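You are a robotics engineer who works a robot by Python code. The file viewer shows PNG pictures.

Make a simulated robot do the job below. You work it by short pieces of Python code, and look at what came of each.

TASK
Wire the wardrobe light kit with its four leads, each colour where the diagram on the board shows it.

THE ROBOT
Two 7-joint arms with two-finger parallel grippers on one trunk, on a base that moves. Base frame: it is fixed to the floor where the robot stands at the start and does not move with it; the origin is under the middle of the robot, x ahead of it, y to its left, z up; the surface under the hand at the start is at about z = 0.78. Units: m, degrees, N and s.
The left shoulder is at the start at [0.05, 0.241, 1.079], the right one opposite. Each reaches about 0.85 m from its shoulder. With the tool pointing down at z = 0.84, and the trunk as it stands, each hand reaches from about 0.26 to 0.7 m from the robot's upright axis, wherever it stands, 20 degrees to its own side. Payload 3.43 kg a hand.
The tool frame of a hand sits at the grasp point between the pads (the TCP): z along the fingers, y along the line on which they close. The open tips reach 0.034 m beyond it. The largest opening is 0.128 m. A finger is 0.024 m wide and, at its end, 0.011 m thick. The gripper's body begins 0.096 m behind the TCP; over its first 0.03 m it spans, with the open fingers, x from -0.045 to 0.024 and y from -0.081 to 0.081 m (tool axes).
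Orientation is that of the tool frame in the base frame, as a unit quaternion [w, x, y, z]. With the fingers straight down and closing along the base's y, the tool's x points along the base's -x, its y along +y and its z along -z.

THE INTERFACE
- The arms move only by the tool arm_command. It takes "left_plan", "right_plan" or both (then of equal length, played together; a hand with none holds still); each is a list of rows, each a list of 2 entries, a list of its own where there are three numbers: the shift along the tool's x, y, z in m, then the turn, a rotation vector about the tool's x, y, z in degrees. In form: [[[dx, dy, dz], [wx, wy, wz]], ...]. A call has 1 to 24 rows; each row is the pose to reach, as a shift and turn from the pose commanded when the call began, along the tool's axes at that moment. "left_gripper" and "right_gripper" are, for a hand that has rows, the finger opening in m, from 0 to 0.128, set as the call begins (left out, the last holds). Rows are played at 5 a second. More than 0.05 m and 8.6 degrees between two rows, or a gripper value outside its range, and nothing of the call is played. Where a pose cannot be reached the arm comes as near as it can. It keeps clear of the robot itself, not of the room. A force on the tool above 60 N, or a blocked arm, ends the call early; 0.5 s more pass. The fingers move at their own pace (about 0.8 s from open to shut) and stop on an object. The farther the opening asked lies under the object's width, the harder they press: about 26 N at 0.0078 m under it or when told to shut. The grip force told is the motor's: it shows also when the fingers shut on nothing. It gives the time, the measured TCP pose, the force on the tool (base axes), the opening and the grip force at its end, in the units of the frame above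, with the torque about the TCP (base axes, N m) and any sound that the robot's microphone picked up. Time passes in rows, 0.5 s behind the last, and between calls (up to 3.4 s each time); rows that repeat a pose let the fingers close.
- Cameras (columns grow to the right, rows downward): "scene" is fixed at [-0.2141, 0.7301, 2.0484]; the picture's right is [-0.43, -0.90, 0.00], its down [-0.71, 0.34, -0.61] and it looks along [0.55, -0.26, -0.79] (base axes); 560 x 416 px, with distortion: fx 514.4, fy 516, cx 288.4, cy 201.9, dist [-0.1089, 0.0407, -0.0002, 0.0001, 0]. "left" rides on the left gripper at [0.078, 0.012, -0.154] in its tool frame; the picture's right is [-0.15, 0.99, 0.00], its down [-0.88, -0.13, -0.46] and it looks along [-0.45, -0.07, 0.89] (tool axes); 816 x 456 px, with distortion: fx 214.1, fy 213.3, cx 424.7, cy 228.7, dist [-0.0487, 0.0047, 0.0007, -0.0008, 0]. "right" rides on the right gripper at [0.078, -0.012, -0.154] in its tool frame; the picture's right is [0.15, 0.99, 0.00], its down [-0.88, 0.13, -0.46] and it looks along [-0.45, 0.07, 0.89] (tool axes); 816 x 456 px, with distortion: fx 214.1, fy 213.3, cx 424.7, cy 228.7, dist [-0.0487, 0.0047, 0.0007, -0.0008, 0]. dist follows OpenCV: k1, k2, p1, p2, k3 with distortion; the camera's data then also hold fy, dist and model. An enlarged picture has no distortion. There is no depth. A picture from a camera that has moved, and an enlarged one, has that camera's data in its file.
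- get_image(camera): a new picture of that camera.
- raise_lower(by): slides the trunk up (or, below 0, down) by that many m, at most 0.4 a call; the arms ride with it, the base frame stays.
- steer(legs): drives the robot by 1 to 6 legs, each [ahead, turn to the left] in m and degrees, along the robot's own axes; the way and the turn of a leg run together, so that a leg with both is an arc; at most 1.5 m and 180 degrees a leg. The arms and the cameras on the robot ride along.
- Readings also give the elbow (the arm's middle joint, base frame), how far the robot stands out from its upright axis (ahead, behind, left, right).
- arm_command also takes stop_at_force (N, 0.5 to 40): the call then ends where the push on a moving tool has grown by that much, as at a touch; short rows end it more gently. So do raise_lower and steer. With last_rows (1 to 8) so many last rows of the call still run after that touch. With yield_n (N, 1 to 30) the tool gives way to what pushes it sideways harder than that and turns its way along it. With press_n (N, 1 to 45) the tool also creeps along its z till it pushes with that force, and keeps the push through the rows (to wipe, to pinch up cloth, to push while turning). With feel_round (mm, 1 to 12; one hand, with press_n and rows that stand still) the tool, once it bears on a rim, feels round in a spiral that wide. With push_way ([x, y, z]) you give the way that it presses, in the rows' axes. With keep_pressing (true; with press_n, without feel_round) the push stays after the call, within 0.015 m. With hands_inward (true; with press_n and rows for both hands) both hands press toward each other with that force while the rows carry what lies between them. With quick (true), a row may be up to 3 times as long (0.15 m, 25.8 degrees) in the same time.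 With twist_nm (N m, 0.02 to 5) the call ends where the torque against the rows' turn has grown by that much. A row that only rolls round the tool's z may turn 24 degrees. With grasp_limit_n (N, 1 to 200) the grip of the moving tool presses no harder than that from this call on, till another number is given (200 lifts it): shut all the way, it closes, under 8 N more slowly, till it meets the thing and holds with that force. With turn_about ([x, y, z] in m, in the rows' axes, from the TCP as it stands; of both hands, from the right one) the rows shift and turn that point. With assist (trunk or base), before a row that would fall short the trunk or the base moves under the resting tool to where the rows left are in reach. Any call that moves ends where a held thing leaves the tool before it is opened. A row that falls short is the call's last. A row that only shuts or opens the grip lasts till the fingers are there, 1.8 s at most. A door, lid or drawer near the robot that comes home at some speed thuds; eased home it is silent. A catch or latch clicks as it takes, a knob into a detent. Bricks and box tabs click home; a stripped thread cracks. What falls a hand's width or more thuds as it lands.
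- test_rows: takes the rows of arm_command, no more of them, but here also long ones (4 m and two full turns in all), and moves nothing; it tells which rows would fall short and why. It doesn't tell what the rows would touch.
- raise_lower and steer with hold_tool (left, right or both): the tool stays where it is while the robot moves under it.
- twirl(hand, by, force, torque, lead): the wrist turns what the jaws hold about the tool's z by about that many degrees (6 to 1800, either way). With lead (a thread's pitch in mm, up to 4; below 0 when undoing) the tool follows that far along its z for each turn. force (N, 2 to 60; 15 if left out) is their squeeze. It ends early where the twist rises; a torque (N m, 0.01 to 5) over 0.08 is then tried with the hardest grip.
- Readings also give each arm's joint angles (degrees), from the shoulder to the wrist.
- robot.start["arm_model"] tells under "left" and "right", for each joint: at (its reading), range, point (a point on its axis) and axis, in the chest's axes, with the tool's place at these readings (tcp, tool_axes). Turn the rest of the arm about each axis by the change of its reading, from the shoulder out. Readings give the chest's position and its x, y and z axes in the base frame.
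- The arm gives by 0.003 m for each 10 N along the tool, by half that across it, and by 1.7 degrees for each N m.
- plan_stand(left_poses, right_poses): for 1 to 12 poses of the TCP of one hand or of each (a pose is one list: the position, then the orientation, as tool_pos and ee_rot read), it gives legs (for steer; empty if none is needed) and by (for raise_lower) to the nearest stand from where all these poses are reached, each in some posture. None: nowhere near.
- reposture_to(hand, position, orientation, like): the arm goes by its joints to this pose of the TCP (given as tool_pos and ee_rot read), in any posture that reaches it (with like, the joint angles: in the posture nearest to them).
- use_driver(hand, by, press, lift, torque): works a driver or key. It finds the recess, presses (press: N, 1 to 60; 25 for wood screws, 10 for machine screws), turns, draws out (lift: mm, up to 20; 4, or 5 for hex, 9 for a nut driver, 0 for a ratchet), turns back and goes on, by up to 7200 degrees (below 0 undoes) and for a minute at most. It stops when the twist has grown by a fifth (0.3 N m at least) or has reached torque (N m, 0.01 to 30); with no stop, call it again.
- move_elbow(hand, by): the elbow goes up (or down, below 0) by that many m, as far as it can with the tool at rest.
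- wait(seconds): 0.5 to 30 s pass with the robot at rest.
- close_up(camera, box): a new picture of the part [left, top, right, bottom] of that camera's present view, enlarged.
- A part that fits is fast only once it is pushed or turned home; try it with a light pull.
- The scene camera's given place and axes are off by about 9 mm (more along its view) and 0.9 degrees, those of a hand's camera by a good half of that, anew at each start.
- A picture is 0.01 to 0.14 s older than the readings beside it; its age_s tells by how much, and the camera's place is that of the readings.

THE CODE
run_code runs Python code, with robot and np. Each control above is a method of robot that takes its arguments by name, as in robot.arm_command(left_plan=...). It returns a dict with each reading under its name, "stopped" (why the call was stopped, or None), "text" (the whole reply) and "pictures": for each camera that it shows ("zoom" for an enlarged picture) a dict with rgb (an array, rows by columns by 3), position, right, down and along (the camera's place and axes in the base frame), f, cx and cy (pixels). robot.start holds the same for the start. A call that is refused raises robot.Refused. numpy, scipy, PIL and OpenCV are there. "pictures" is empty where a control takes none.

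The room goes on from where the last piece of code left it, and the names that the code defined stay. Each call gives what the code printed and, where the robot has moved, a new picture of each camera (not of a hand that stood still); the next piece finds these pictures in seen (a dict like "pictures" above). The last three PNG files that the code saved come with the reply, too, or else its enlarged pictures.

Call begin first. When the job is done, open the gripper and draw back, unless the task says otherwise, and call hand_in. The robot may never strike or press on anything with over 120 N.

Request:
begin()

```text
The code runs in /workdir/runs/start0.
t: 0.0
left_tool_pos: [0.3062, 0.4279, 1.0503]
left_ee_rot: [0.0, 0.0, 1.0, 0.0]
left_contact_force: [0.4, 0.3, 0.1]
left_torque: [0.01, -0.01, -0.01]
left_grip_width: 0.1281
left_finger_force: 0.0
left_joint angles: [16.1, 113.6, 8.0, 110.8, 121.0, -103.5, 22.9]
left_elbow: [0.0345, 0.5228, 1.2046]
right_tool_pos: [0.4399, 0.034, 1.0784]
right_ee_rot: [0.0, 0.0, 1.0, 0.0]
right_contact_force: [0.0, 0.2, 0.0]
right_torque: [0.0, 0.01, -0.05]
right_grip_width: 0.1277
right_finger_force: 0.0
right_joint angles: [111.9, 0.3, -75.0, 66.6, -74.7, 111.7, -107.9]
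right_elbow: [0.3363, -0.2204, 1.198]
trunk travel left (down, up): [-0.25, 0.151]
robot x, y, heading: [-0.0002, 0.0007, 0.2]
stands out: [0.484, 0.28, 0.594, 0.296]
chest position: [-0.0004, 0.0002, 1.0789]
chest axes: [[1.0, 0.0, 0.0], [0.0, 1.0, 0.0], [0.0, 0.0, 1.0]]
at 0 s; pictures: scene, right, left
```

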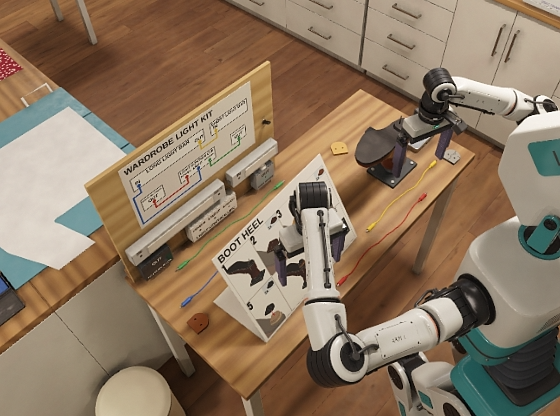

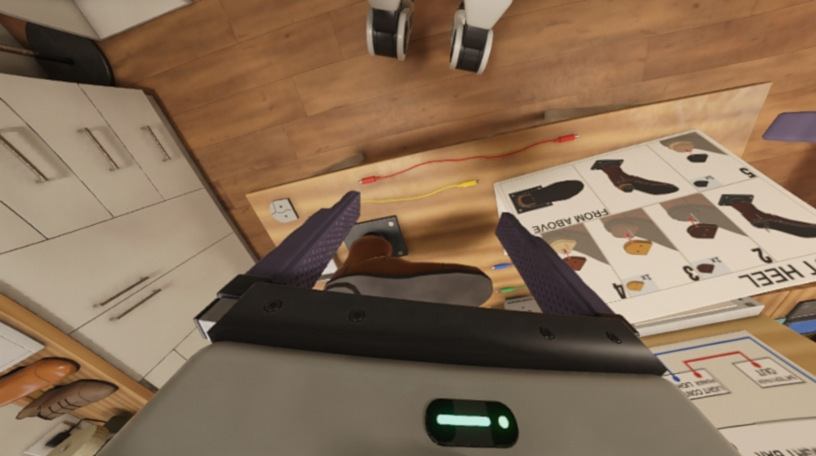

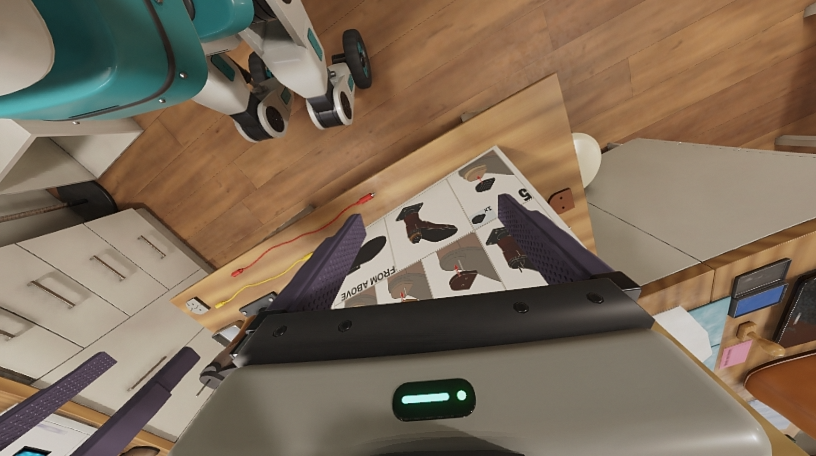

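```python
import numpy as np, cv2
from PIL import Image
print(robot.start.keys())
print(robot.start['arm_model'])
r=robot.close_up(camera='scene', box=[110,70,290,230])
Image.fromarray(r['pictures']['zoom']['rgb']).save('a.png')
print({k:v for k,v in r['pictures']['zoom'].items() if k!='rgb'}, r['pictures']['zoom']['rgb'].shape)
r=robot.close_up(camera='scene', box=[110,130,300,330])
Image.fromarray(r['pictures']['zoom']['rgb']).save('b.png')
r=robot.close_up(camera='scene', box=[300,90,490,300])
Image.fromarray(r['pictures']['zoom']['rgb']).save('c.png')
```

```text
dict_keys(['stopped', 'text', 't', 'left_tool_pos', 'left_ee_rot', 'left_contact_force', 'left_torque', 'left_grip_width', 'left_finger_force', 'left_joint angles', 'left_elbow', 'right_tool_pos', 'right_ee_rot', 'right_contact_force', 'right_torque', 'right_grip_width', 'right_finger_force', 'right_joint angles', 'right_elbow', 'trunk travel left (down, up)', 'robot x, y, heading', 'stands out', 'chest position', 'chest axes', 'pictures', 'arm_model'])
{'left': {'at': [16.09, 113.56, 7.97, 110.84, 120.95, -103.54, 22.86], 'range': [[-66.0, 170.0], [-23.0, 147.0], [-147.0, 147.0], [2.0, 144.0], [-164.0, 164.0], [-115.0, 115.0], [-172.0, 172.0]], 'point': [[0.05, 0.1767, 0.0], [0.05, 0.2411, 0.0], [0.0397, 0.3264, 0.0357], [0.034, 0.5242, 0.127], [0.1244, 0.5047, 0.1595], [0.3072, 0.4276, 0.2072], [0.3072, 0.4276, 0.1522]], 'axis': [[0.0, -1.0, 0.0], [0.9608, 0.0, 0.2772], [0.1108, -0.9166, -0.3841], [0.3849, 0.3959, -0.8338], [-0.8958, 0.3779, -0.2341], [-0.3887, -0.9214, 0.0], [0.0001, -0.0001, 1.0]], 'slides': [False, False, False, False, False, False, False], 'tcp': [0.3071, 0.4276, -0.0288], 'tool_axes': [[-1.0, 0.0002, 0.0001], [0.0002, 1.0, 0.0001], [-0.0001, 0.0001, -1.0]]}, 'right': {'at': [111.88,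 0.3, -74.99, 66.55, -74.67, 111.74, -107.86], 'range': [[-66.0, 170.0], [-23.0, 147.0], [-147.0, 147.0], [2.0, 144.0], [-164.0, 164.0], [-115.0, 115.0], [-172.0, 172.0]], 'point': [[0.05, -0.1768, 0.0], [0.05, -0.2412, 0.0], [0.1363, -0.2416, 0.0347], [0.3358, -0.2234, 0.1204], [0.3809, -0.1464, 0.1609], [0.4391, 0.034, 0.2365], [0.4391, 0.034, 0.1815]], 'axis': [[0.0, -1.0, 0.0], [0.3727, 0.0, -0.9279], [0.9279, -0.0052, 0.3727], [-0.3613, -0.259, 0.8958], [0.2849, 0.884, 0.3705], [-0.9518, 0.3068, 0.0001], [0.0, 0.0001, -1.0]], 'slides': [False, False, False, False, False, False, False], 'tcp': [0.4391, 0.034, 0.0005], 'tool_axes': [[-1.0, 0.0, 0.0], [0.0, 1.0, 0.0001], [0.0, 0.0001, -1.0]]}}
{'position': array([-0.2141,  0.7301,  2.0484]), 'right': array([-0.4324, -0.9017,  0.    ]), 'down': array([-0.7136,  0.3422, -0.6113]), 'along': array([ 0.5512, -0.2644, -0.7914]), 'f': 1309.4, 'cx': 509.5, 'cy': 341.2, 'age_s': 0.103} (414, 560, 3)
at 0 s; pictures: a.png, b.png, c.png
```

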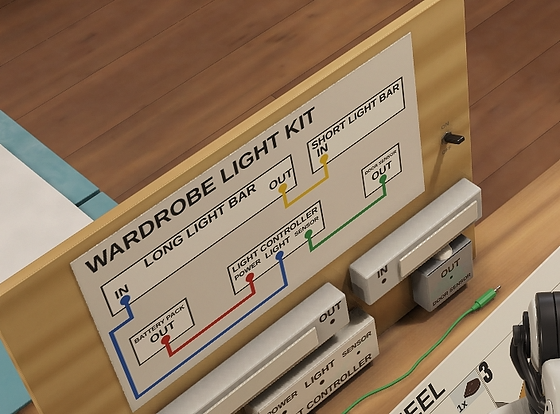

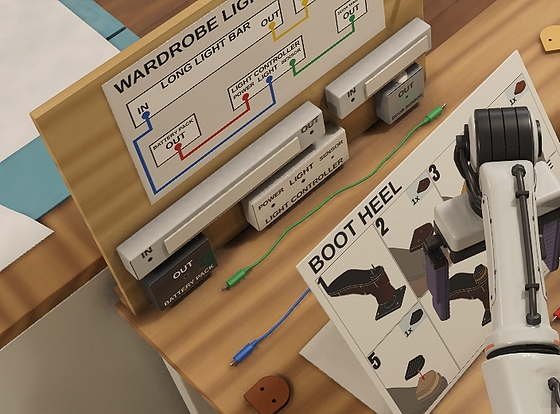

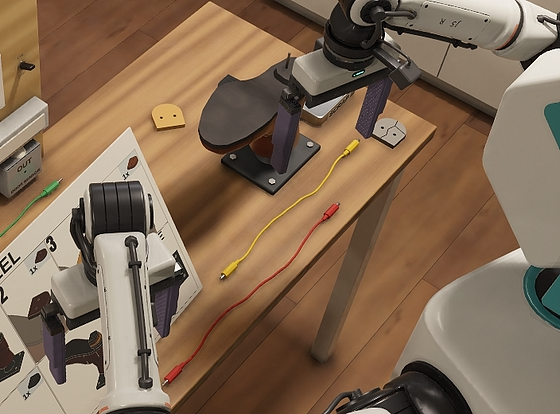

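```python
from scipy.spatial.transform import Rotation as Rot
S=robot.start['pictures']
for k in S: print(k,{a:b for a,b in S[k].items() if a!='rgb'})
def ray(P,u,v):
    if 'dist' in P and P.get('dist') is not None:
        K=np.array([[P['f'],0,P['cx']],[0,P.get('fy',P['f']),P['cy']],[0,0,1.]])
        n=cv2.undistortPointsIter(np.array([[[u,v]]],float),K,np.array(P['dist'],float),None,None,(3,100,1e-9))[0,0]
    else: n=[(u-P['cx'])/P['f'],(v-P['cy'])/P.get('fy',P['f'])]
    d=np.array(P['along'])+n[0]*np.array(P['right'])+n[1]*np.array(P['down'])
    return np.array(P['position']),d/np.linalg.norm(d)
def onz(P,u,v,z):
    o,d=ray(P,u,v); return o+d*(z-o[2])/d[2]
def onplane(P,u,v,p0,n):
    o,d=ray(P,u,v); return o+d*np.dot(np.array(p0)-o,n)/np.dot(d,n)
def proj(P,X):
    X=np.atleast_2d(np.array(X,float))-P['position']
    c=np.stack([X@P['right'],X@P['down'],X@P['along']],1)
    K=np.array([[P['f'],0,P['cx']],[0,P.get('fy',P['f']),P['cy']],[0,0,1.]])
    D=np.array(P['dist'],float) if P.get('dist') is not None else np.zeros(5)
    return cv2.projectPoints(c,np.zeros(3),np.zeros(3),K,D)[0][:,0]
def tri(*obs):
    A=np.zeros((3,3));b=np.zeros(3);L=[]
    for P,u,v in obs:
        o,d=ray(P,u,v);M=np.eye(3)-np.outer(d,d);A+=M;b+=M@o;L.append((o,M))
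    X=np.linalg.solve(A,b)
    return X,[round(float(np.linalg.norm(M@(X-o))),4) for o,M in L]
np.set_printoptions(precision=4,suppress=True)
sc=S['scene']
for n,p in dict(tblFL=(247,400),tblFR=(476,152),tblBR=(360,89),tblBL=(122,283),boardBL=(137,287),cardBL=(266,342),redL=(339,284),redR=(425,194),yelL=(369,229),yelR=(436,163),blueL=(184,304),greenL=(180,267),greenR=(281,183),heel=(198,322),cardrear=(213,301)).items():
    print(n,onz(sc,*p,0.78))
for k in S: Image.fromarray(S[k]['rgb']).resize((S[k]['rgb'].shape[1]*2,S[k]['rgb'].shape[0]*2),Image.LANCZOS).save(k+'.png')
```

```text
scene {'position': array([-0.2141,  0.7301,  2.0484]), 'right': array([-0.4324, -0.9017,  0.    ]), 'down': array([-0.7136,  0.3422, -0.6113]), 'along': array([ 0.5512, -0.2644, -0.7914]), 'f': 514.4, 'cx': 288.4, 'cy': 201.9, 'fy': 516.0, 'dist': array([-1.089e-01,  4.070e-02, -2.000e-04,  1.000e-04,  0.000e+00]), 'model': 'radial', 'age_s': 0.103}
right {'position': array([0.3621, 0.0222, 1.2342]), 'right': array([-1.472e-01,  9.891e-01,  6.000e-04]), 'down': array([0.8806, 0.1308, 0.4553]), 'along': array([ 0.4503,  0.0675, -0.8903]), 'f': 214.1, 'cx': 424.7, 'cy': 228.7, 'fy': 213.3, 'dist': array([-0.0487,  0.0047,  0.0007, -0.0008,  0.    ]), 'model': 'radial', 'age_s': 0.098}
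left {'position': array([0.2275, 0.4401, 1.203 ]), 'right': array([ 1.466e-01,  9.892e-01, -5.000e-04]), 'down': array([ 0.8798, -0.1301,  0.457 ]), 'along': array([ 0.452 , -0.0675, -0.8895]), 'f': 214.1, 'cx': 424.7, 'cy': 228.7, 'fy': 213.3, 'dist': array([-0.0487,  0.0047,  0.0007, -0.0008,  0.    ]), 'model': 'radial', 'age_s': 0.09}
tblFL [0.1652 0.6599 0.78  ]
tblFR [ 0.5856 -0.3656  0.78  ]
tblBR [ 1.0372 -0.1704  0.78  ]
tblBL [0.6126 0.8528 0.78  ]
boardBL [0.5821 0.8173 0.78  ]
cardBL [0.2818 0.5566 0.78  ]
redL [0.3488 0.3038 0.78  ]
redR [ 0.5101 -0.0987  0.78  ]
yelL [0.4722 0.1324 0.78  ]
yelR [ 0.6037 -0.2092  0.78  ]
blueL [0.4764 0.7142 0.78  ]
greenL [0.592  0.6868 0.78  ]
greenR [0.7484 0.2947 0.78  ]
heel [0.4102 0.6975 0.78  ]
cardrear [0.4512 0.6391 0.78  ]
at 0 s; pictures: scene.png, right.png, left.png
```

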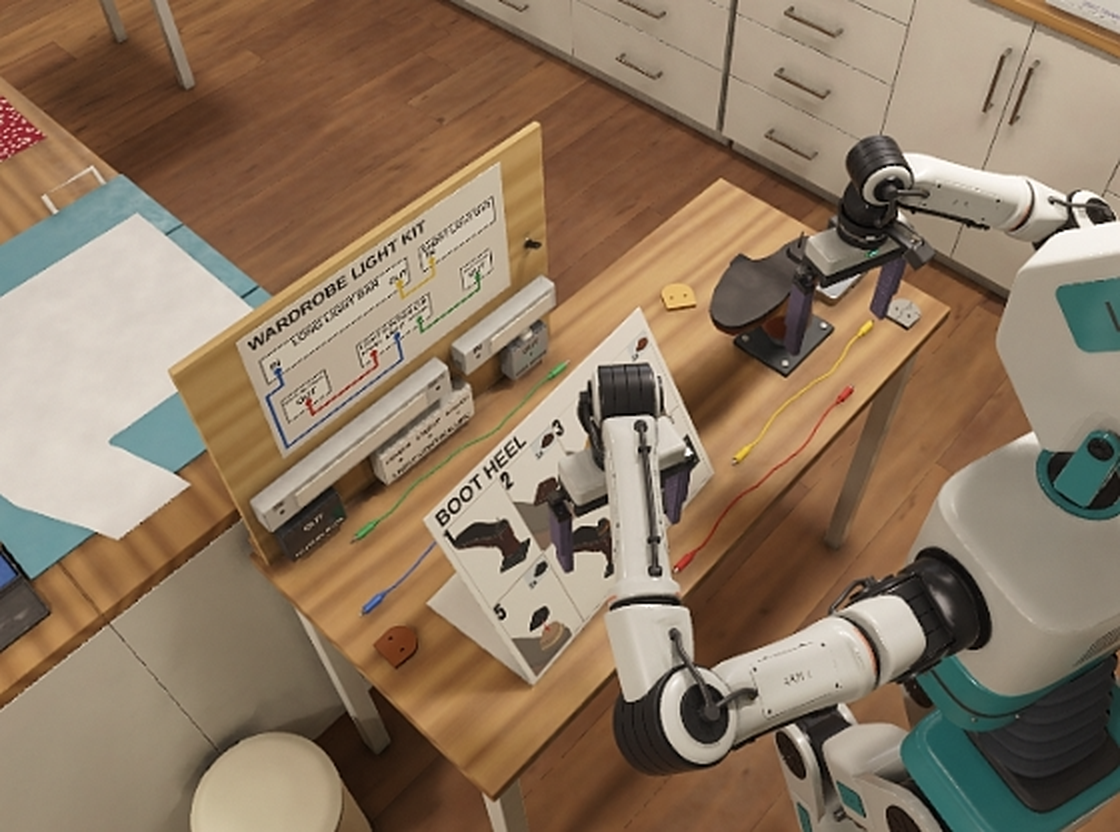

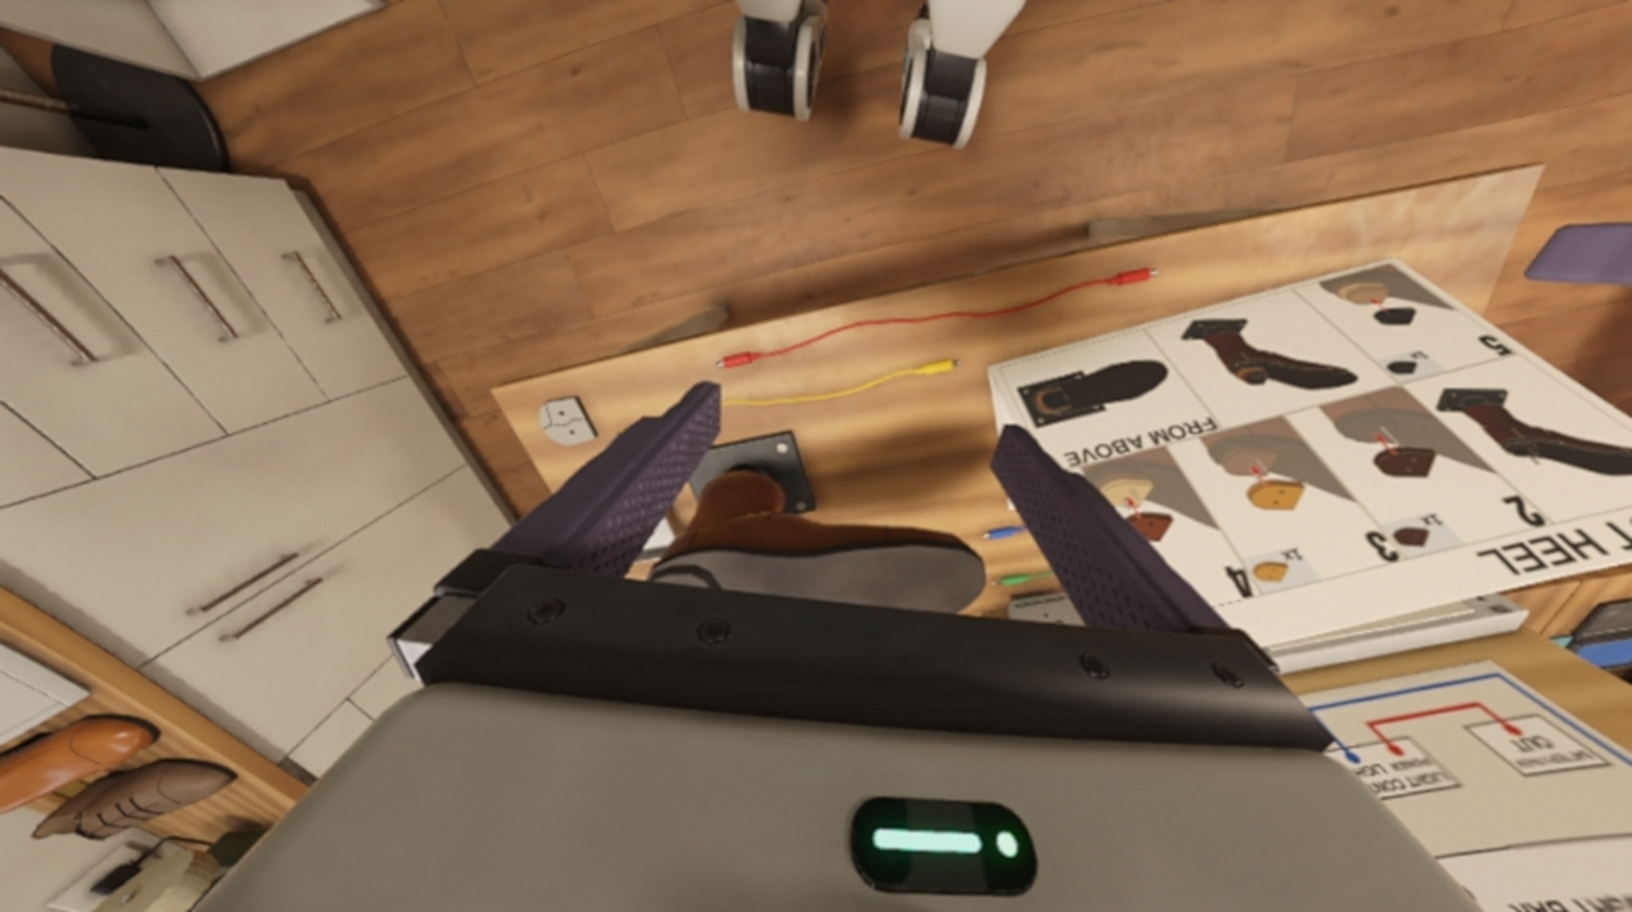

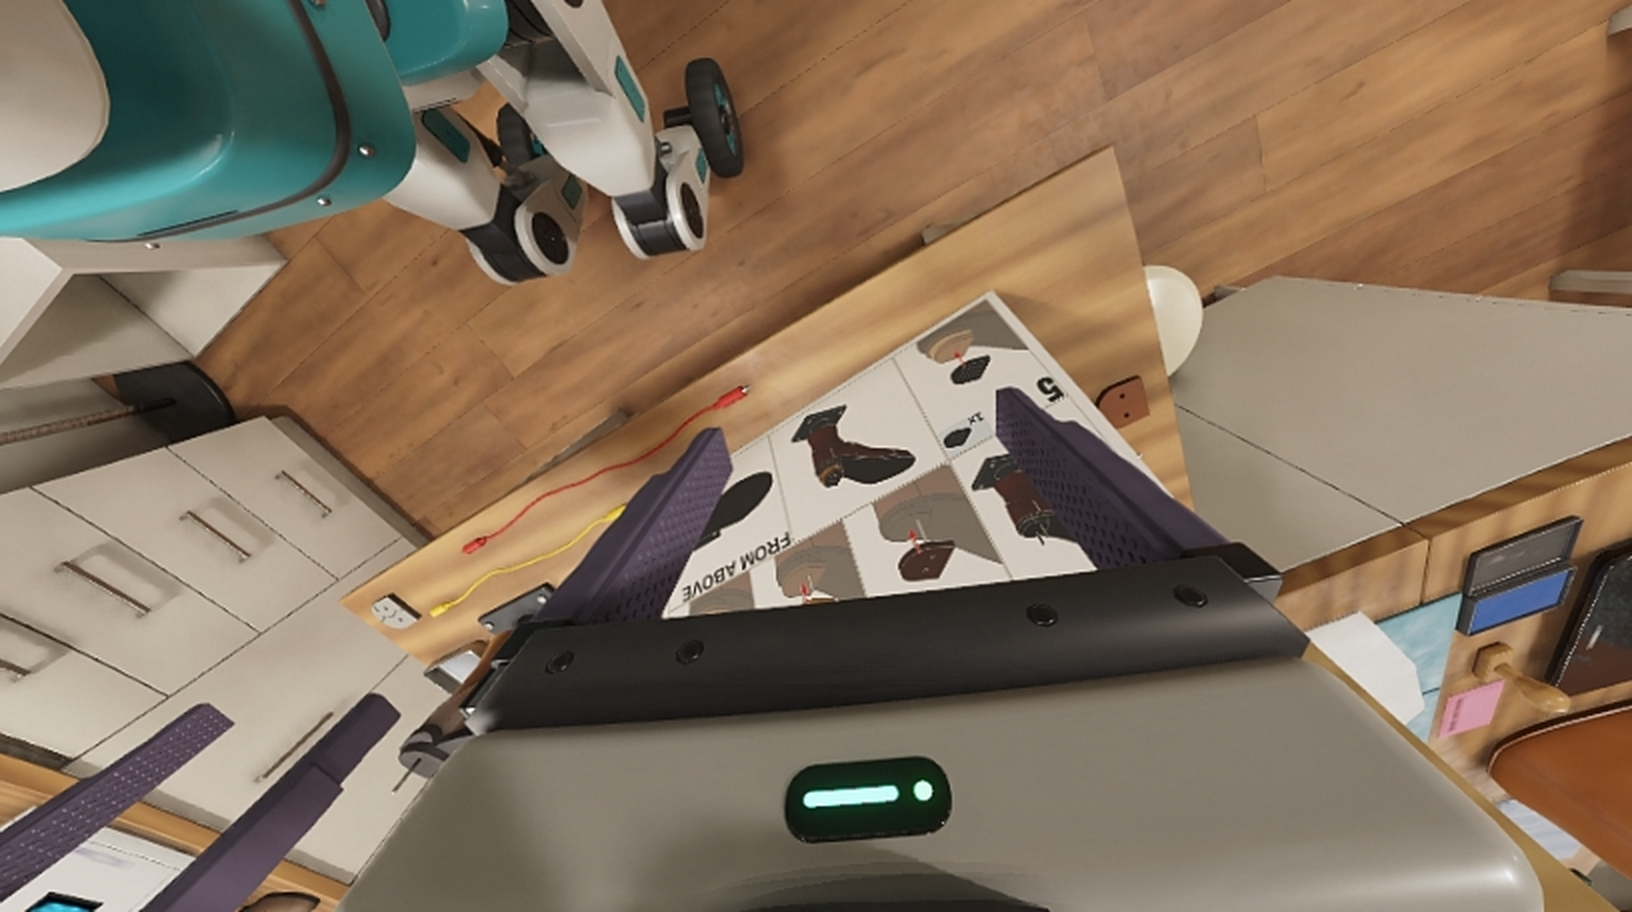

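```python
TH=np.radians(22.3)
U=np.array([np.cos(TH),np.sin(TH),0]);V=np.array([-np.sin(TH),np.cos(TH),0]);Z=np.array([0,0,1.])
B=np.stack([U,V,Z],1)
def T(p): return B.T@np.array(p)
def W(u,v,z): return B@np.array([u,v,z],float)
print('apexL',T(onplane(sc,211.5,258.5,W(0,0.414,0),V)))
a=T(onplane(sc,211.5,258.5,W(0,0.414,0),V))
print('apexR',T(onz(sc,320,153.5,a[2])), 'card BR',T(onz(sc,357,237,0.78)))
for n,p in dict(boardTL=(85,187),boardTR=(268,61),sw=(266,122)).items(): print(n,T(onplane(sc,*p,W(0.87,0,0),U)))
for n,p in dict(redL=(339,284),redR=(425,194),yelL=(369,229),yelR=(436,163),blueL=(184,304),greenL=(180,267),greenR=(281,183),heel=(198,322),yheel=(339,148),last=(392,187)).items():
    print(n,T(onz(sc,*p,0.785)))
r=robot.raise_lower(by=0.145)
print(r['text'])
```

```text
apexL [0.6285 0.414  1.0284]
apexR [ 0.654  -0.0079  1.0284] card BR [ 0.4965 -0.0096  0.78  ]
boardTL [0.87   0.5365 1.2029]
boardTR [ 0.87   -0.0388  1.2063]
sw [ 0.87   -0.0212  0.9978]
redL [0.4366 0.1512 0.785 ]
redR [ 0.4332 -0.2808  0.785 ]
yelL [ 0.4856 -0.0534  0.785 ]
yelR [ 0.4776 -0.4179  0.785 ]
blueL [0.7093 0.4811 0.785 ]
greenL [0.8055 0.4122 0.785 ]
greenR [ 0.8014 -0.0083  0.785 ]
heel [0.642  0.4907 0.785 ]
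yheel [ 0.7598 -0.253   0.785 ]
last [ 0.5278 -0.2335  0.785 ]
t: 2.4
left_tool_pos: [0.3067, 0.4274, 1.1942]
left_ee_rot: [0.0, 0.0, 1.0, 0.0]
left_contact_force: [-0.3, -0.2, 0.3]
left_torque: [-0.01, 0.01, 0.0]
left_grip_width: 0.1281
left_finger_force: 0.1
left_joint angles: [16.0, 113.7, 8.1, 110.8, 121.1, -103.5, 22.8]
left_elbow: [0.0335, 0.5208, 1.3518]
right_tool_pos: [0.4396, 0.0325, 1.2241]
right_ee_rot: [0.0, 0.0, 1.0, 0.0]
right_contact_force: [-0.6, -0.2, -0.8]
right_torque: [0.0, -0.02, 0.03]
right_grip_width: 0.1277
right_finger_force: 0.1
right_joint angles: [112.1, 0.3, -75.0, 66.4, -74.5, 111.8, -107.9]
right_elbow: [0.3368, -0.2233, 1.3456]
trunk travel left (down, up): [-0.395, 0.006]
robot x, y, heading: [-0.0002, 0.0007, 0.2]
stands out: [0.484, 0.28, 0.594, 0.296]
chest position: [0.0, -0.0004, 1.2218]
chest axes: [[1.0, 0.0, -0.0001], [0.0, 1.0, 0.0], [0.0001, 0.0, 1.0]]
at 2 s; pictures: scene, right, left
```

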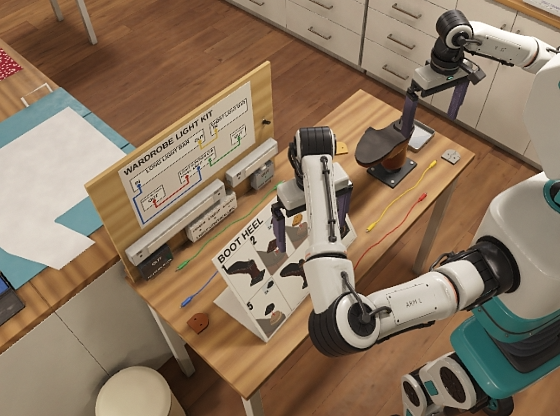

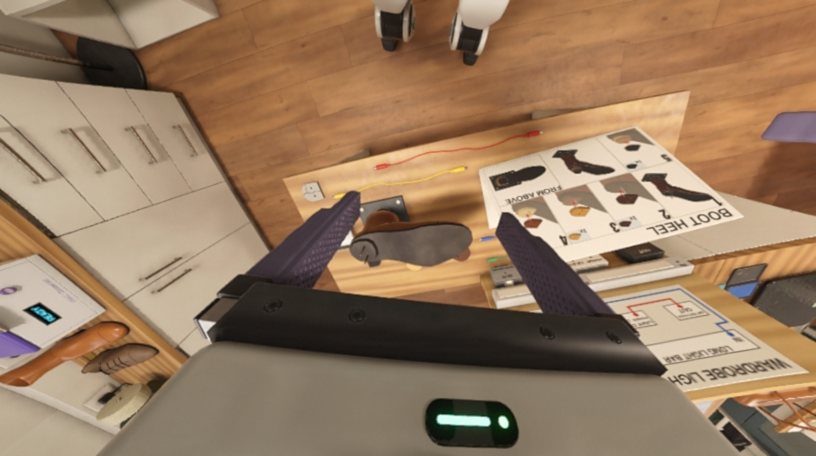

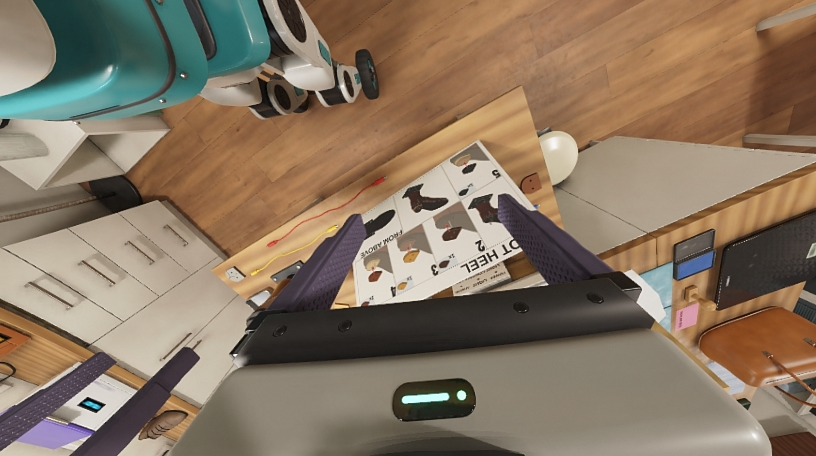

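```python
P1=dict(seen)
for k in ['left','right','scene']: Image.fromarray(P1[k]['rgb']).resize((P1[k]['rgb'].shape[1]*2,P1[k]['rgb'].shape[0]*2),Image.LANCZOS).save(k+'.png')
X,e=tri((sc,211.5,258.5),(P1['right'],744,217));print('apexL',T(X),e)
X,e=tri((sc,320,153.5),(P1['left'],358,303));print('apexR?',T(X),e)
X,e=tri((sc,266,342),(P1['right'],637,126),(P1['left'],480,140),(S['left'],496,146),(S['right'],697,130));print('cardBL',T(X),e)
X,e=tri((sc,357,237),(P1['right'],479,169),(S['right'],494,184));print('cardBR',T(X),e)
X,e=tri((sc,247,400),(P1['right'],690,91),(P1['left'],523,86),(S['left'],557,73),(S['right'],771,82));print('tblFL',T(X),e)
X,e=tri((sc,476,152),(P1['right'],283,178),(P1['left'],211,269),(S['left'],170,301),(S['right'],246,194));print('tblFR',T(X),e)
```

```text
apexL [0.6195 0.421  1.0522] [0.0034, 0.0034]
apexR? [ 0.8298 -0.259   0.7021] [0.0105, 0.0105]
cardBL [0.475  0.4124 0.797 ] [0.008, 0.002, 0.0062, 0.0036, 0.0006]
cardBR [ 0.4938 -0.0025  0.7919] [0.0012, 0.0007, 0.0012]
tblFL [0.4177 0.5491 0.7852] [0.0153, 0.0033, 0.0085, 0.0066, 0.0017]
tblFR [ 0.3882 -0.5351  0.7924] [0.0132, 0.003, 0.0043, 0.003, 0.0041]
at 2 s; pictures: left.png, right.png, scene.png
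```

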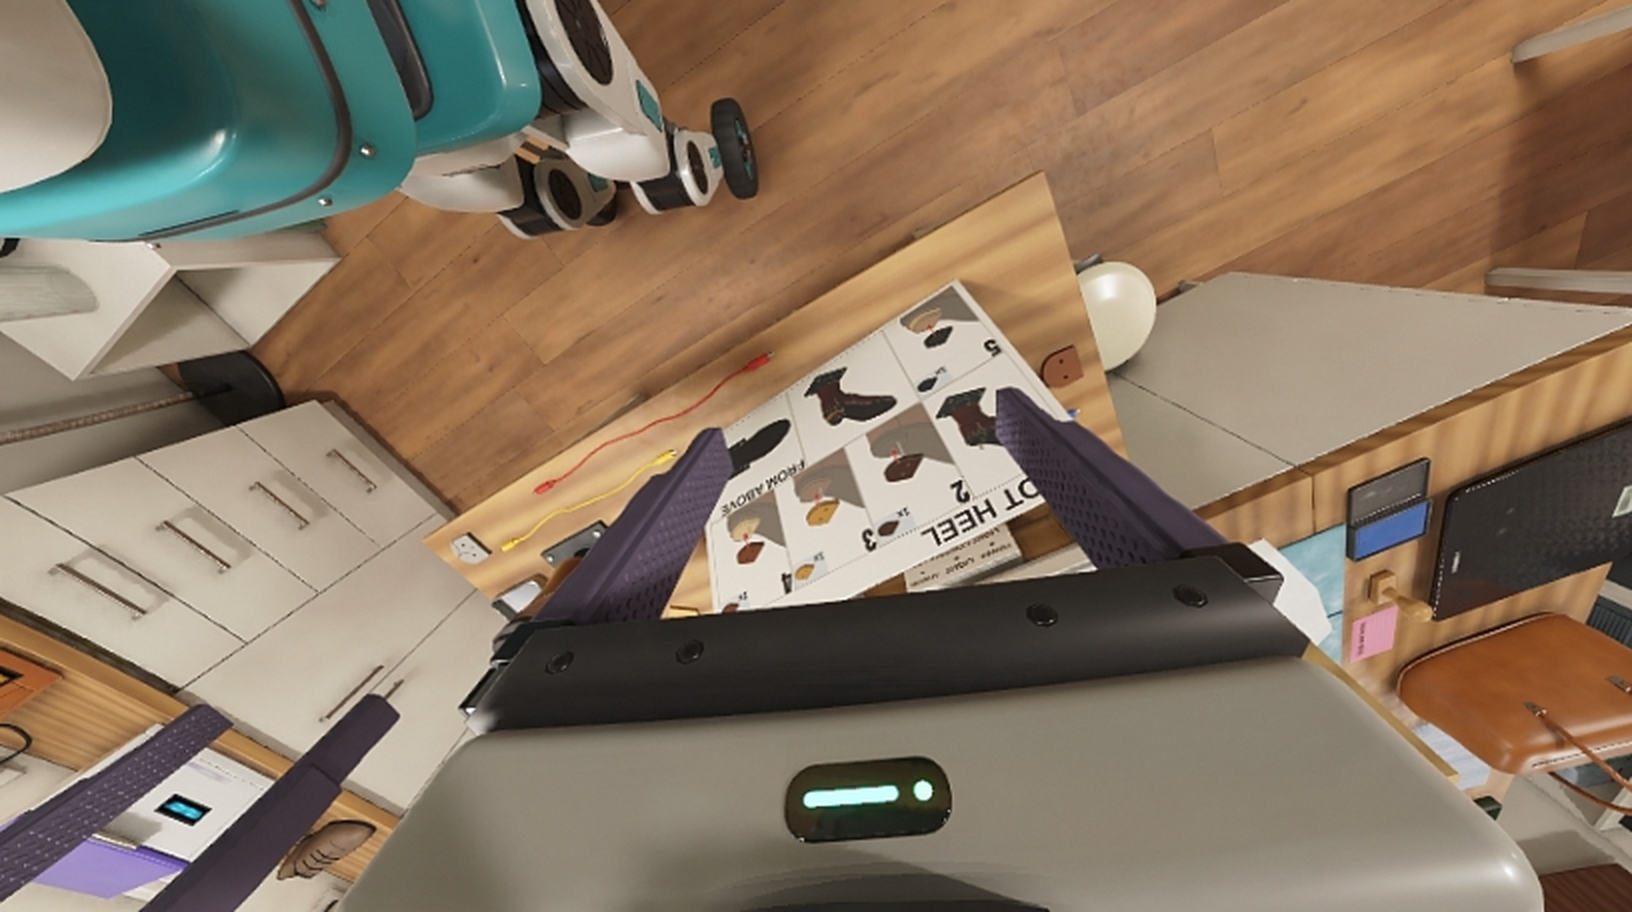

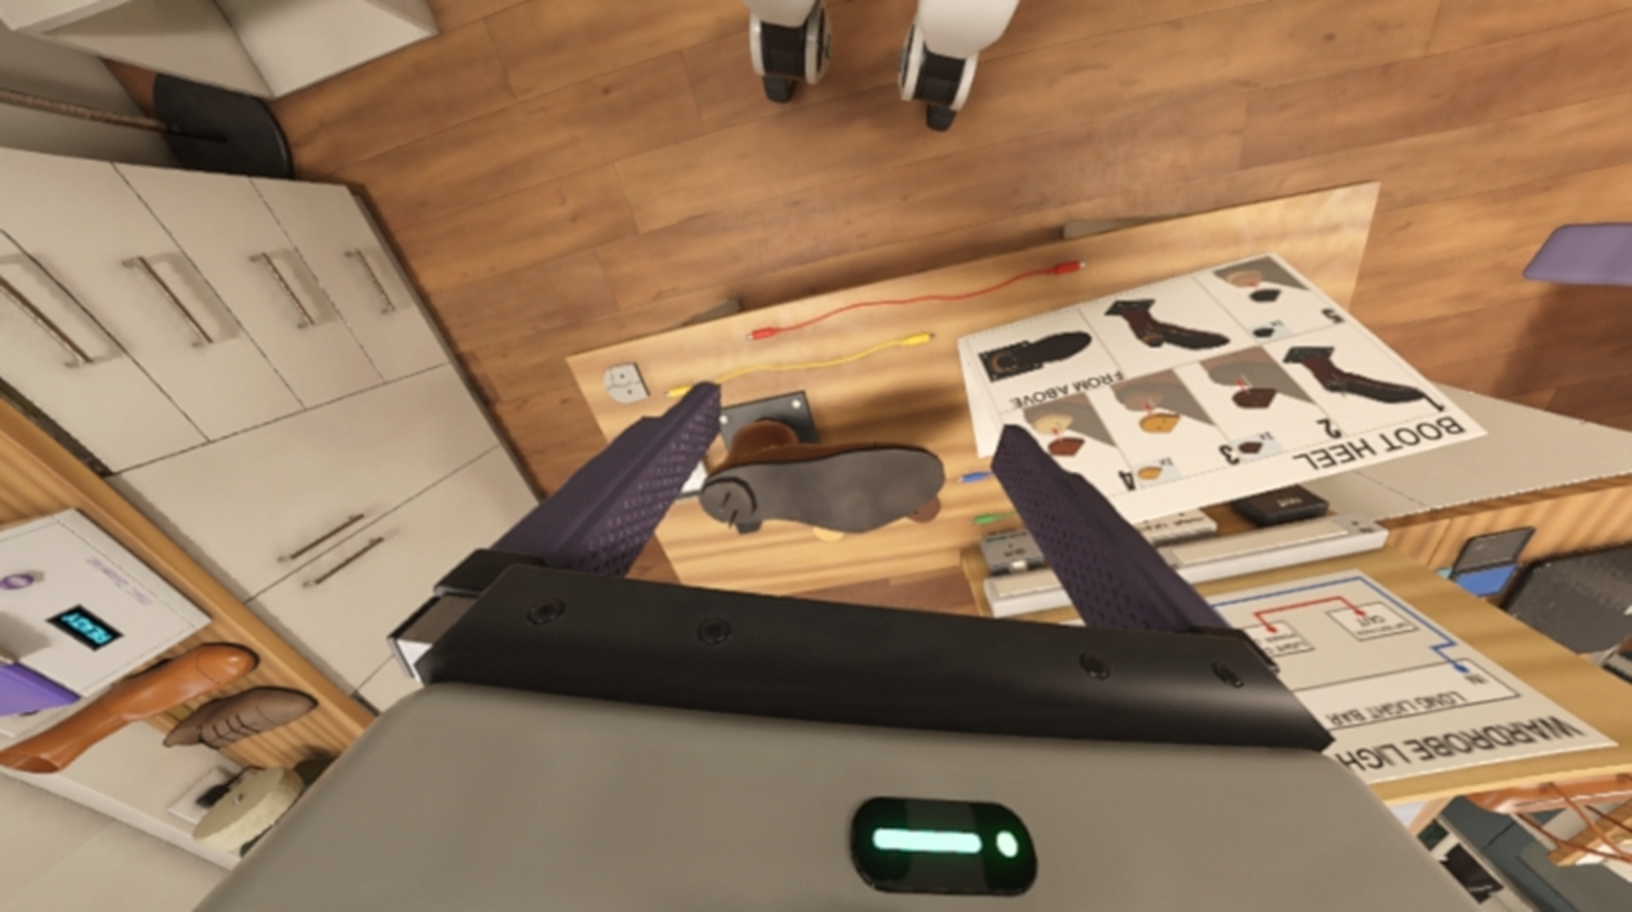

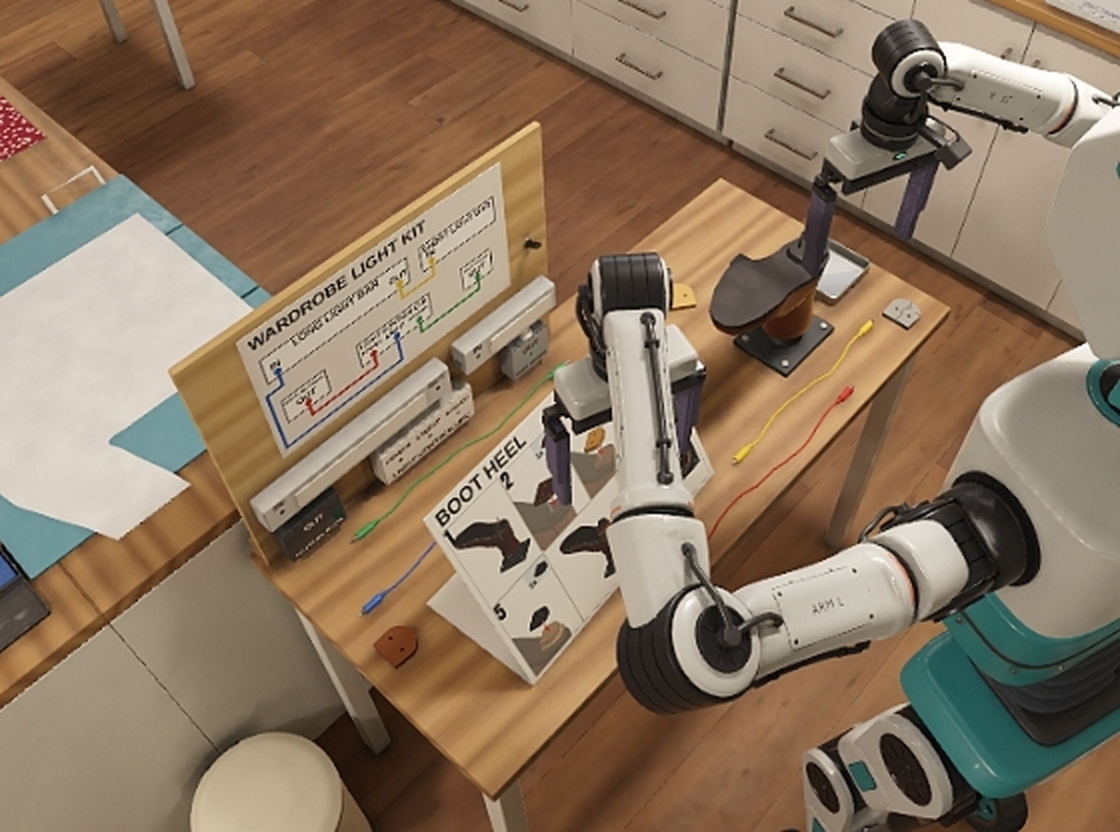

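```python
TH=np.radians(21.0)
U=np.array([np.cos(TH),np.sin(TH),0]);V=np.array([-np.sin(TH),np.cos(TH),0]);B=np.stack([U,V,Z],1)
g=W(0.07,0.23,0); ang=np.degrees(np.arctan2(g[1],g[0])); d=np.hypot(g[0],g[1]); print(g,ang,d)
r=robot.steer(legs=[[0,ang],[d,0],[0,21-ang]])
print(r['text'])
```

```text
[-0.0171  0.2398  0.    ] 94.07248693585296 0.24041630560342614
t: 11.4
left_tool_pos: [0.1175, 0.7478, 1.1954]
left_ee_rot: [0.0, -0.181, 0.983, 0.0]
left_contact_force: [0.4, 0.7, 0.2]
left_torque: [0.01, 0.02, 0.02]
left_grip_width: 0.1281
left_finger_force: 0.0
left_joint angles: [16.0, 113.8, 8.2, 110.6, 121.2, -103.7, 22.8]
left_elbow: [-0.1712, 0.7408, 1.3511]
right_tool_pos: [0.3806, 0.4272, 1.2241]
right_ee_rot: [0.001, -0.181, 0.984, 0.0]
right_contact_force: [-0.6, 0.3, 0.0]
right_torque: [-0.01, -0.04, -0.03]
right_grip_width: 0.1277
right_finger_force: 0.0
right_joint angles: [112.1, 0.3, -75.0, 66.4, -74.5, 111.8, -107.9]
right_elbow: [0.3776, 0.1485, 1.3445]
trunk travel left (down, up): [-0.393, 0.008]
robot x, y, heading: [-0.0157, 0.2389, 20.9]
stands out: [0.484, 0.28, 0.594, 0.295]
chest position: [-0.018, 0.238, 1.2224]
chest axes: [[0.9342, 0.3567, 0.0001], [-0.3567, 0.9342, -0.0002], [-0.0001, 0.0001, 1.0]]
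at 11 s; pictures: scene, right, left
```

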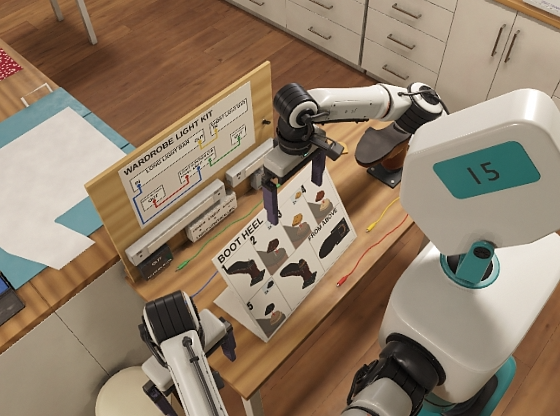

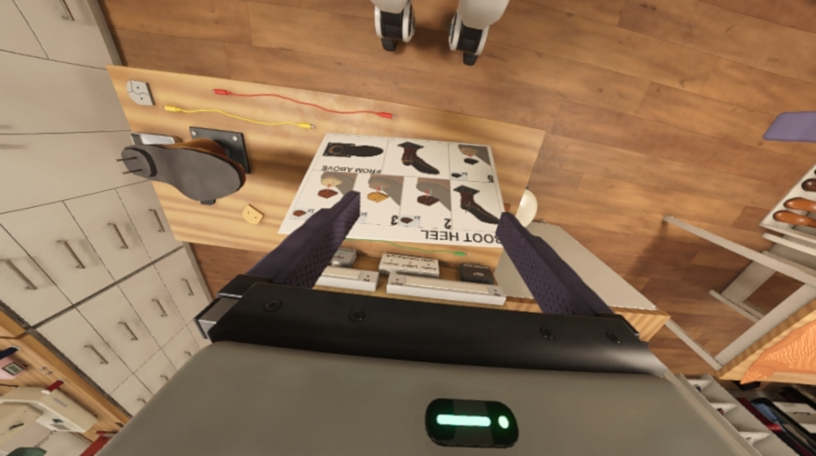

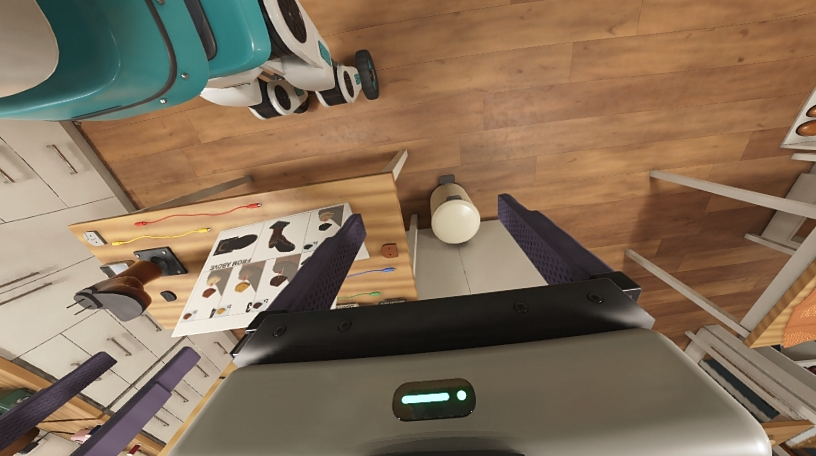

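```python
last=r
def upd(r):
    global last
    last=r; return r
def pose(h):
    q=last[h+'_ee_rot']; return np.array(last[h+'_tool_pos'],float), Rot.from_quat([q[1],q[2],q[3],q[0]]).as_matrix()
def ori(yaw=0,tilt=0,roll=0):
    y=np.radians(yaw);t=np.radians(tilt)
    F=U*np.cos(y)+V*np.sin(y); L=np.cross(Z,F)
    R=np.stack([-F*np.cos(t)-Z*np.sin(t),L,-Z*np.cos(t)+F*np.sin(t)],1)
    return Rot.from_rotvec(F*np.radians(roll)).as_matrix()@R
def quat(R):
    q=Rot.from_matrix(R).as_quat(); return [float(q[3]),float(q[0]),float(q[1]),float(q[2])]
def mkrows(h,wps,step=0.03,ast=6,ns=None):
    p0,R0=pose(h); rows=[]; pa,Ra=p0,R0; cnt=[]
    for i,(p,R) in enumerate(wps):
        p=pa if p is None else np.array(p,float); R=Ra if R is None else R
        rv=Rot.from_matrix(Ra.T@R).as_rotvec()
        n=max(1,int(np.ceil(max(np.linalg.norm(p-pa)/step,np.degrees(np.linalg.norm(rv))/ast)-1e-6)))
        if ns is not None: n=ns[i]
        cnt.append(n)
        for k in range(1,n+1):
            s=k/n; rows.append((pa+(p-pa)*s, Ra@Rot.from_rotvec(rv*s).as_matrix()))
        pa,Ra=p,R
    return rows,cnt
def rel(rows,p0,R0):
    return [[(R0.T@(p-p0)).tolist(),np.degrees(Rot.from_matrix(R0.T@R).as_rotvec()).tolist()] for p,R in rows]
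def st(h):
    p,R=pose(h); F=-R[:,0]; L=R[:,1]
    yaw=np.degrees(np.arctan2(-L@U,L@V)); tilt=np.degrees(np.arcsin(np.clip(F[2],-1,1)))
    print(h,'uvz',T(p),'yaw %.1f tilt %.1f roll %.1f'%(yaw,tilt,np.degrees(np.arcsin(L[2]))),'F',T(last[h+'_contact_force']).round(1),'w',last[h+'_grip_width'],'gf',last[h+'_finger_force'],'q',last[h+'_joint angles'],'elb',T(last[h+'_elbow']).round(3),'| stop:',last['stopped'])
def extra(r):
    for l in r['text'].split('\n'):
        if not any(l.startswith(k) for k in ['t:','left_','right_','trunk travel','robot x','stands out','chest ']): print('  >>',l)
def go(h,wps,grip=None,step=0.03,ast=6,hold=0,quiet=False,**kw):
    if isinstance(wps,tuple): wps=[wps]
    rows,_=mkrows(h,wps,step,ast); rows+= [rows[-1]]*hold
    p0,R0=pose(h)
    while rows:
        ch,rows=rows[:24],rows[24:]
        a={h+'_plan':rel(ch,p0,R0)}
        if grip is not None: a[h+'_gripper']=grip
        r=upd(robot.arm_command(**a,**kw))
        if r['stopped'] or not quiet: extra(r)
        if r['stopped']: break
        p0,R0=ch[-1]
        if np.linalg.norm(pose(h)[0]-p0)>0.01: print('SHORT',T(p0)); break
    if not quiet: st(h)
    return r
def test(h,wps,step=0.1,ast=20):
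    if isinstance(wps,tuple): wps=[wps]
    rows,_=mkrows(h,wps,step,ast)
    r=robot.test_rows(**{h+'_plan':rel(rows[:24],*pose(h))}); print(r['text']); return r
def img(c):
    return robot.get_image(camera=c)['pictures'][c]
def zoom(c,box,name=None):
    P=robot.close_up(camera=c,box=[int(b) for b in box])['pictures']['zoom']
    if name: Image.fromarray(P['rgb']).save(name)
    return P
def save(P,name,s=2):
    Image.fromarray(P['rgb']).resize((int(P['rgb'].shape[1]*s),int(P['rgb'].shape[0]*s)),Image.LANCZOS).save(name)
AM=robot.start['arm_model']
def fk(h,q):
    m=AM[h]; M=np.eye(4); pts=[]
    for i in range(7):
        pt=np.array(m['point'][i]); pts.append((M@np.r_[pt,1])[:3])
        R=Rot.from_rotvec(np.array(m['axis'][i])*np.radians(q[i]-m['at'][i])).as_matrix()
        A=np.eye(4);A[:3,:3]=R;A[:3,3]=pt-R@pt; M=M@A
    return np.array(pts),(M@np.r_[m['tcp'],1])[:3],M[:3,:3]@np.array(m['tool_axes']).T
def links(h):
    pts,t,R=fk(h,last[h+'_joint angles']); C=np.array(last['chest axes']).T; c=np.array(last['chest position'])
    return np.array([T(c+C@p) for p in list(pts)+[t]])
print(links('left'));st('left');print(links('right'));st('right')
r=upd(robot.steer(legs=[[0.08,0]])); extra(r); print(T(r['chest position']))
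test('left',(W(0.66,0.66,1.15),ori(-60,20)))
```

```text
[[0.1188 0.4053 1.2224]
 [0.1189 0.4696 1.2224]
 [0.1087 0.5548 1.2584]
 [0.1033 0.7522 1.3505]
 [0.1936 0.7328 1.3833]
 [0.3763 0.6558 1.4315]
 [0.3762 0.6558 1.3765]
 [0.3761 0.6557 1.1955]]
left uvz [0.3777 0.656  1.1954] yaw -0.1 tilt 0.0 roll 0.0 F [0.6 0.5 0.2] w 0.1281 gf 0.0 q [16.0, 113.8, 8.2, 110.6, 121.2, -103.7, 22.8] elb [0.106 0.753 1.351] | stop: None
[[ 0.1182  0.0518  1.2224]
 [ 0.1181 -0.0126  1.2225]
 [ 0.2042 -0.0132  1.2575]
 [ 0.4034  0.0047  1.344 ]
 [ 0.4487  0.0814  1.3847]
 [ 0.5074  0.2616  1.4606]
 [ 0.5074  0.2616  1.4056]
 [ 0.5075  0.2617  1.2246]]
right uvz [0.5084 0.2624 1.2241] yaw -0.2 tilt 0.1 roll -0.0 F [-0.5  0.5  0. ] w 0.1277 gf 0.0 q [112.1, 0.3, -75.0, 66.4, -74.5, 111.8, -107.9] elb [0.406 0.003 1.344] | stop: None
[0.1485 0.2288 1.2232]
every row is in reach
at 13 s; pictures: scene, right, left
```

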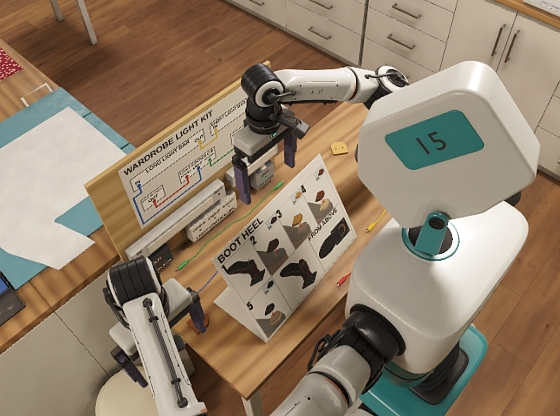

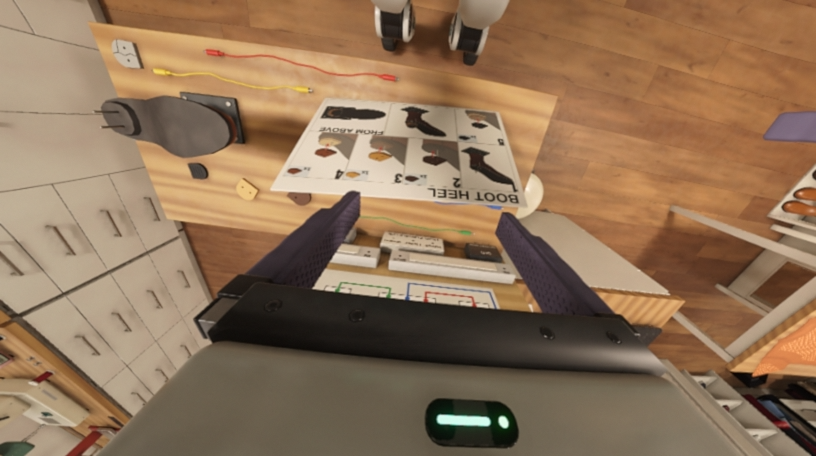

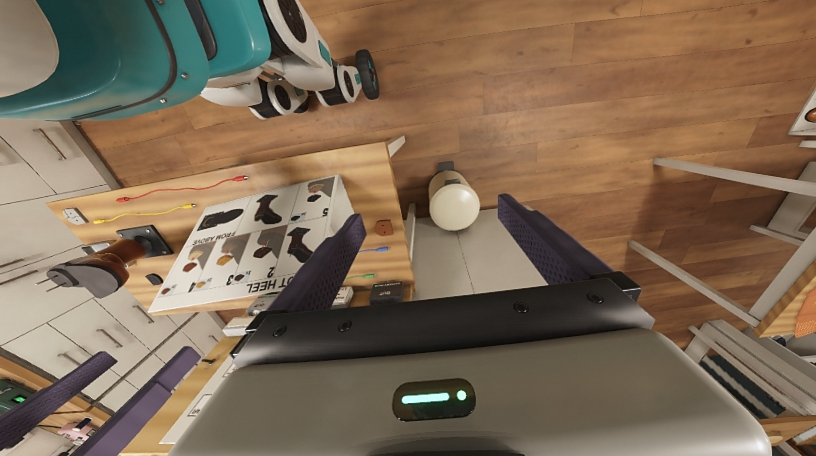

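```python
P2=dict(seen)
go('left',(W(0.66,0.62,1.12),ori(-60,15)))
P3=img('left'); save(P3,'a.png')
```

```text
>> left joints allow a turn about the tool's z of: [130.0, -240.0]
left uvz [0.6608 0.6193 1.1197] yaw -60.3 tilt 15.2 roll -0.1 F [-1.1  1.2  0. ] w 0.1281 gf 0.1 q [-39.5, 125.6, 36.0, 80.1, 129.6, -76.4, -50.6] elb [0.336 0.718 1.357] | stop: None
at 16 s; pictures: scene, left, a.png
```

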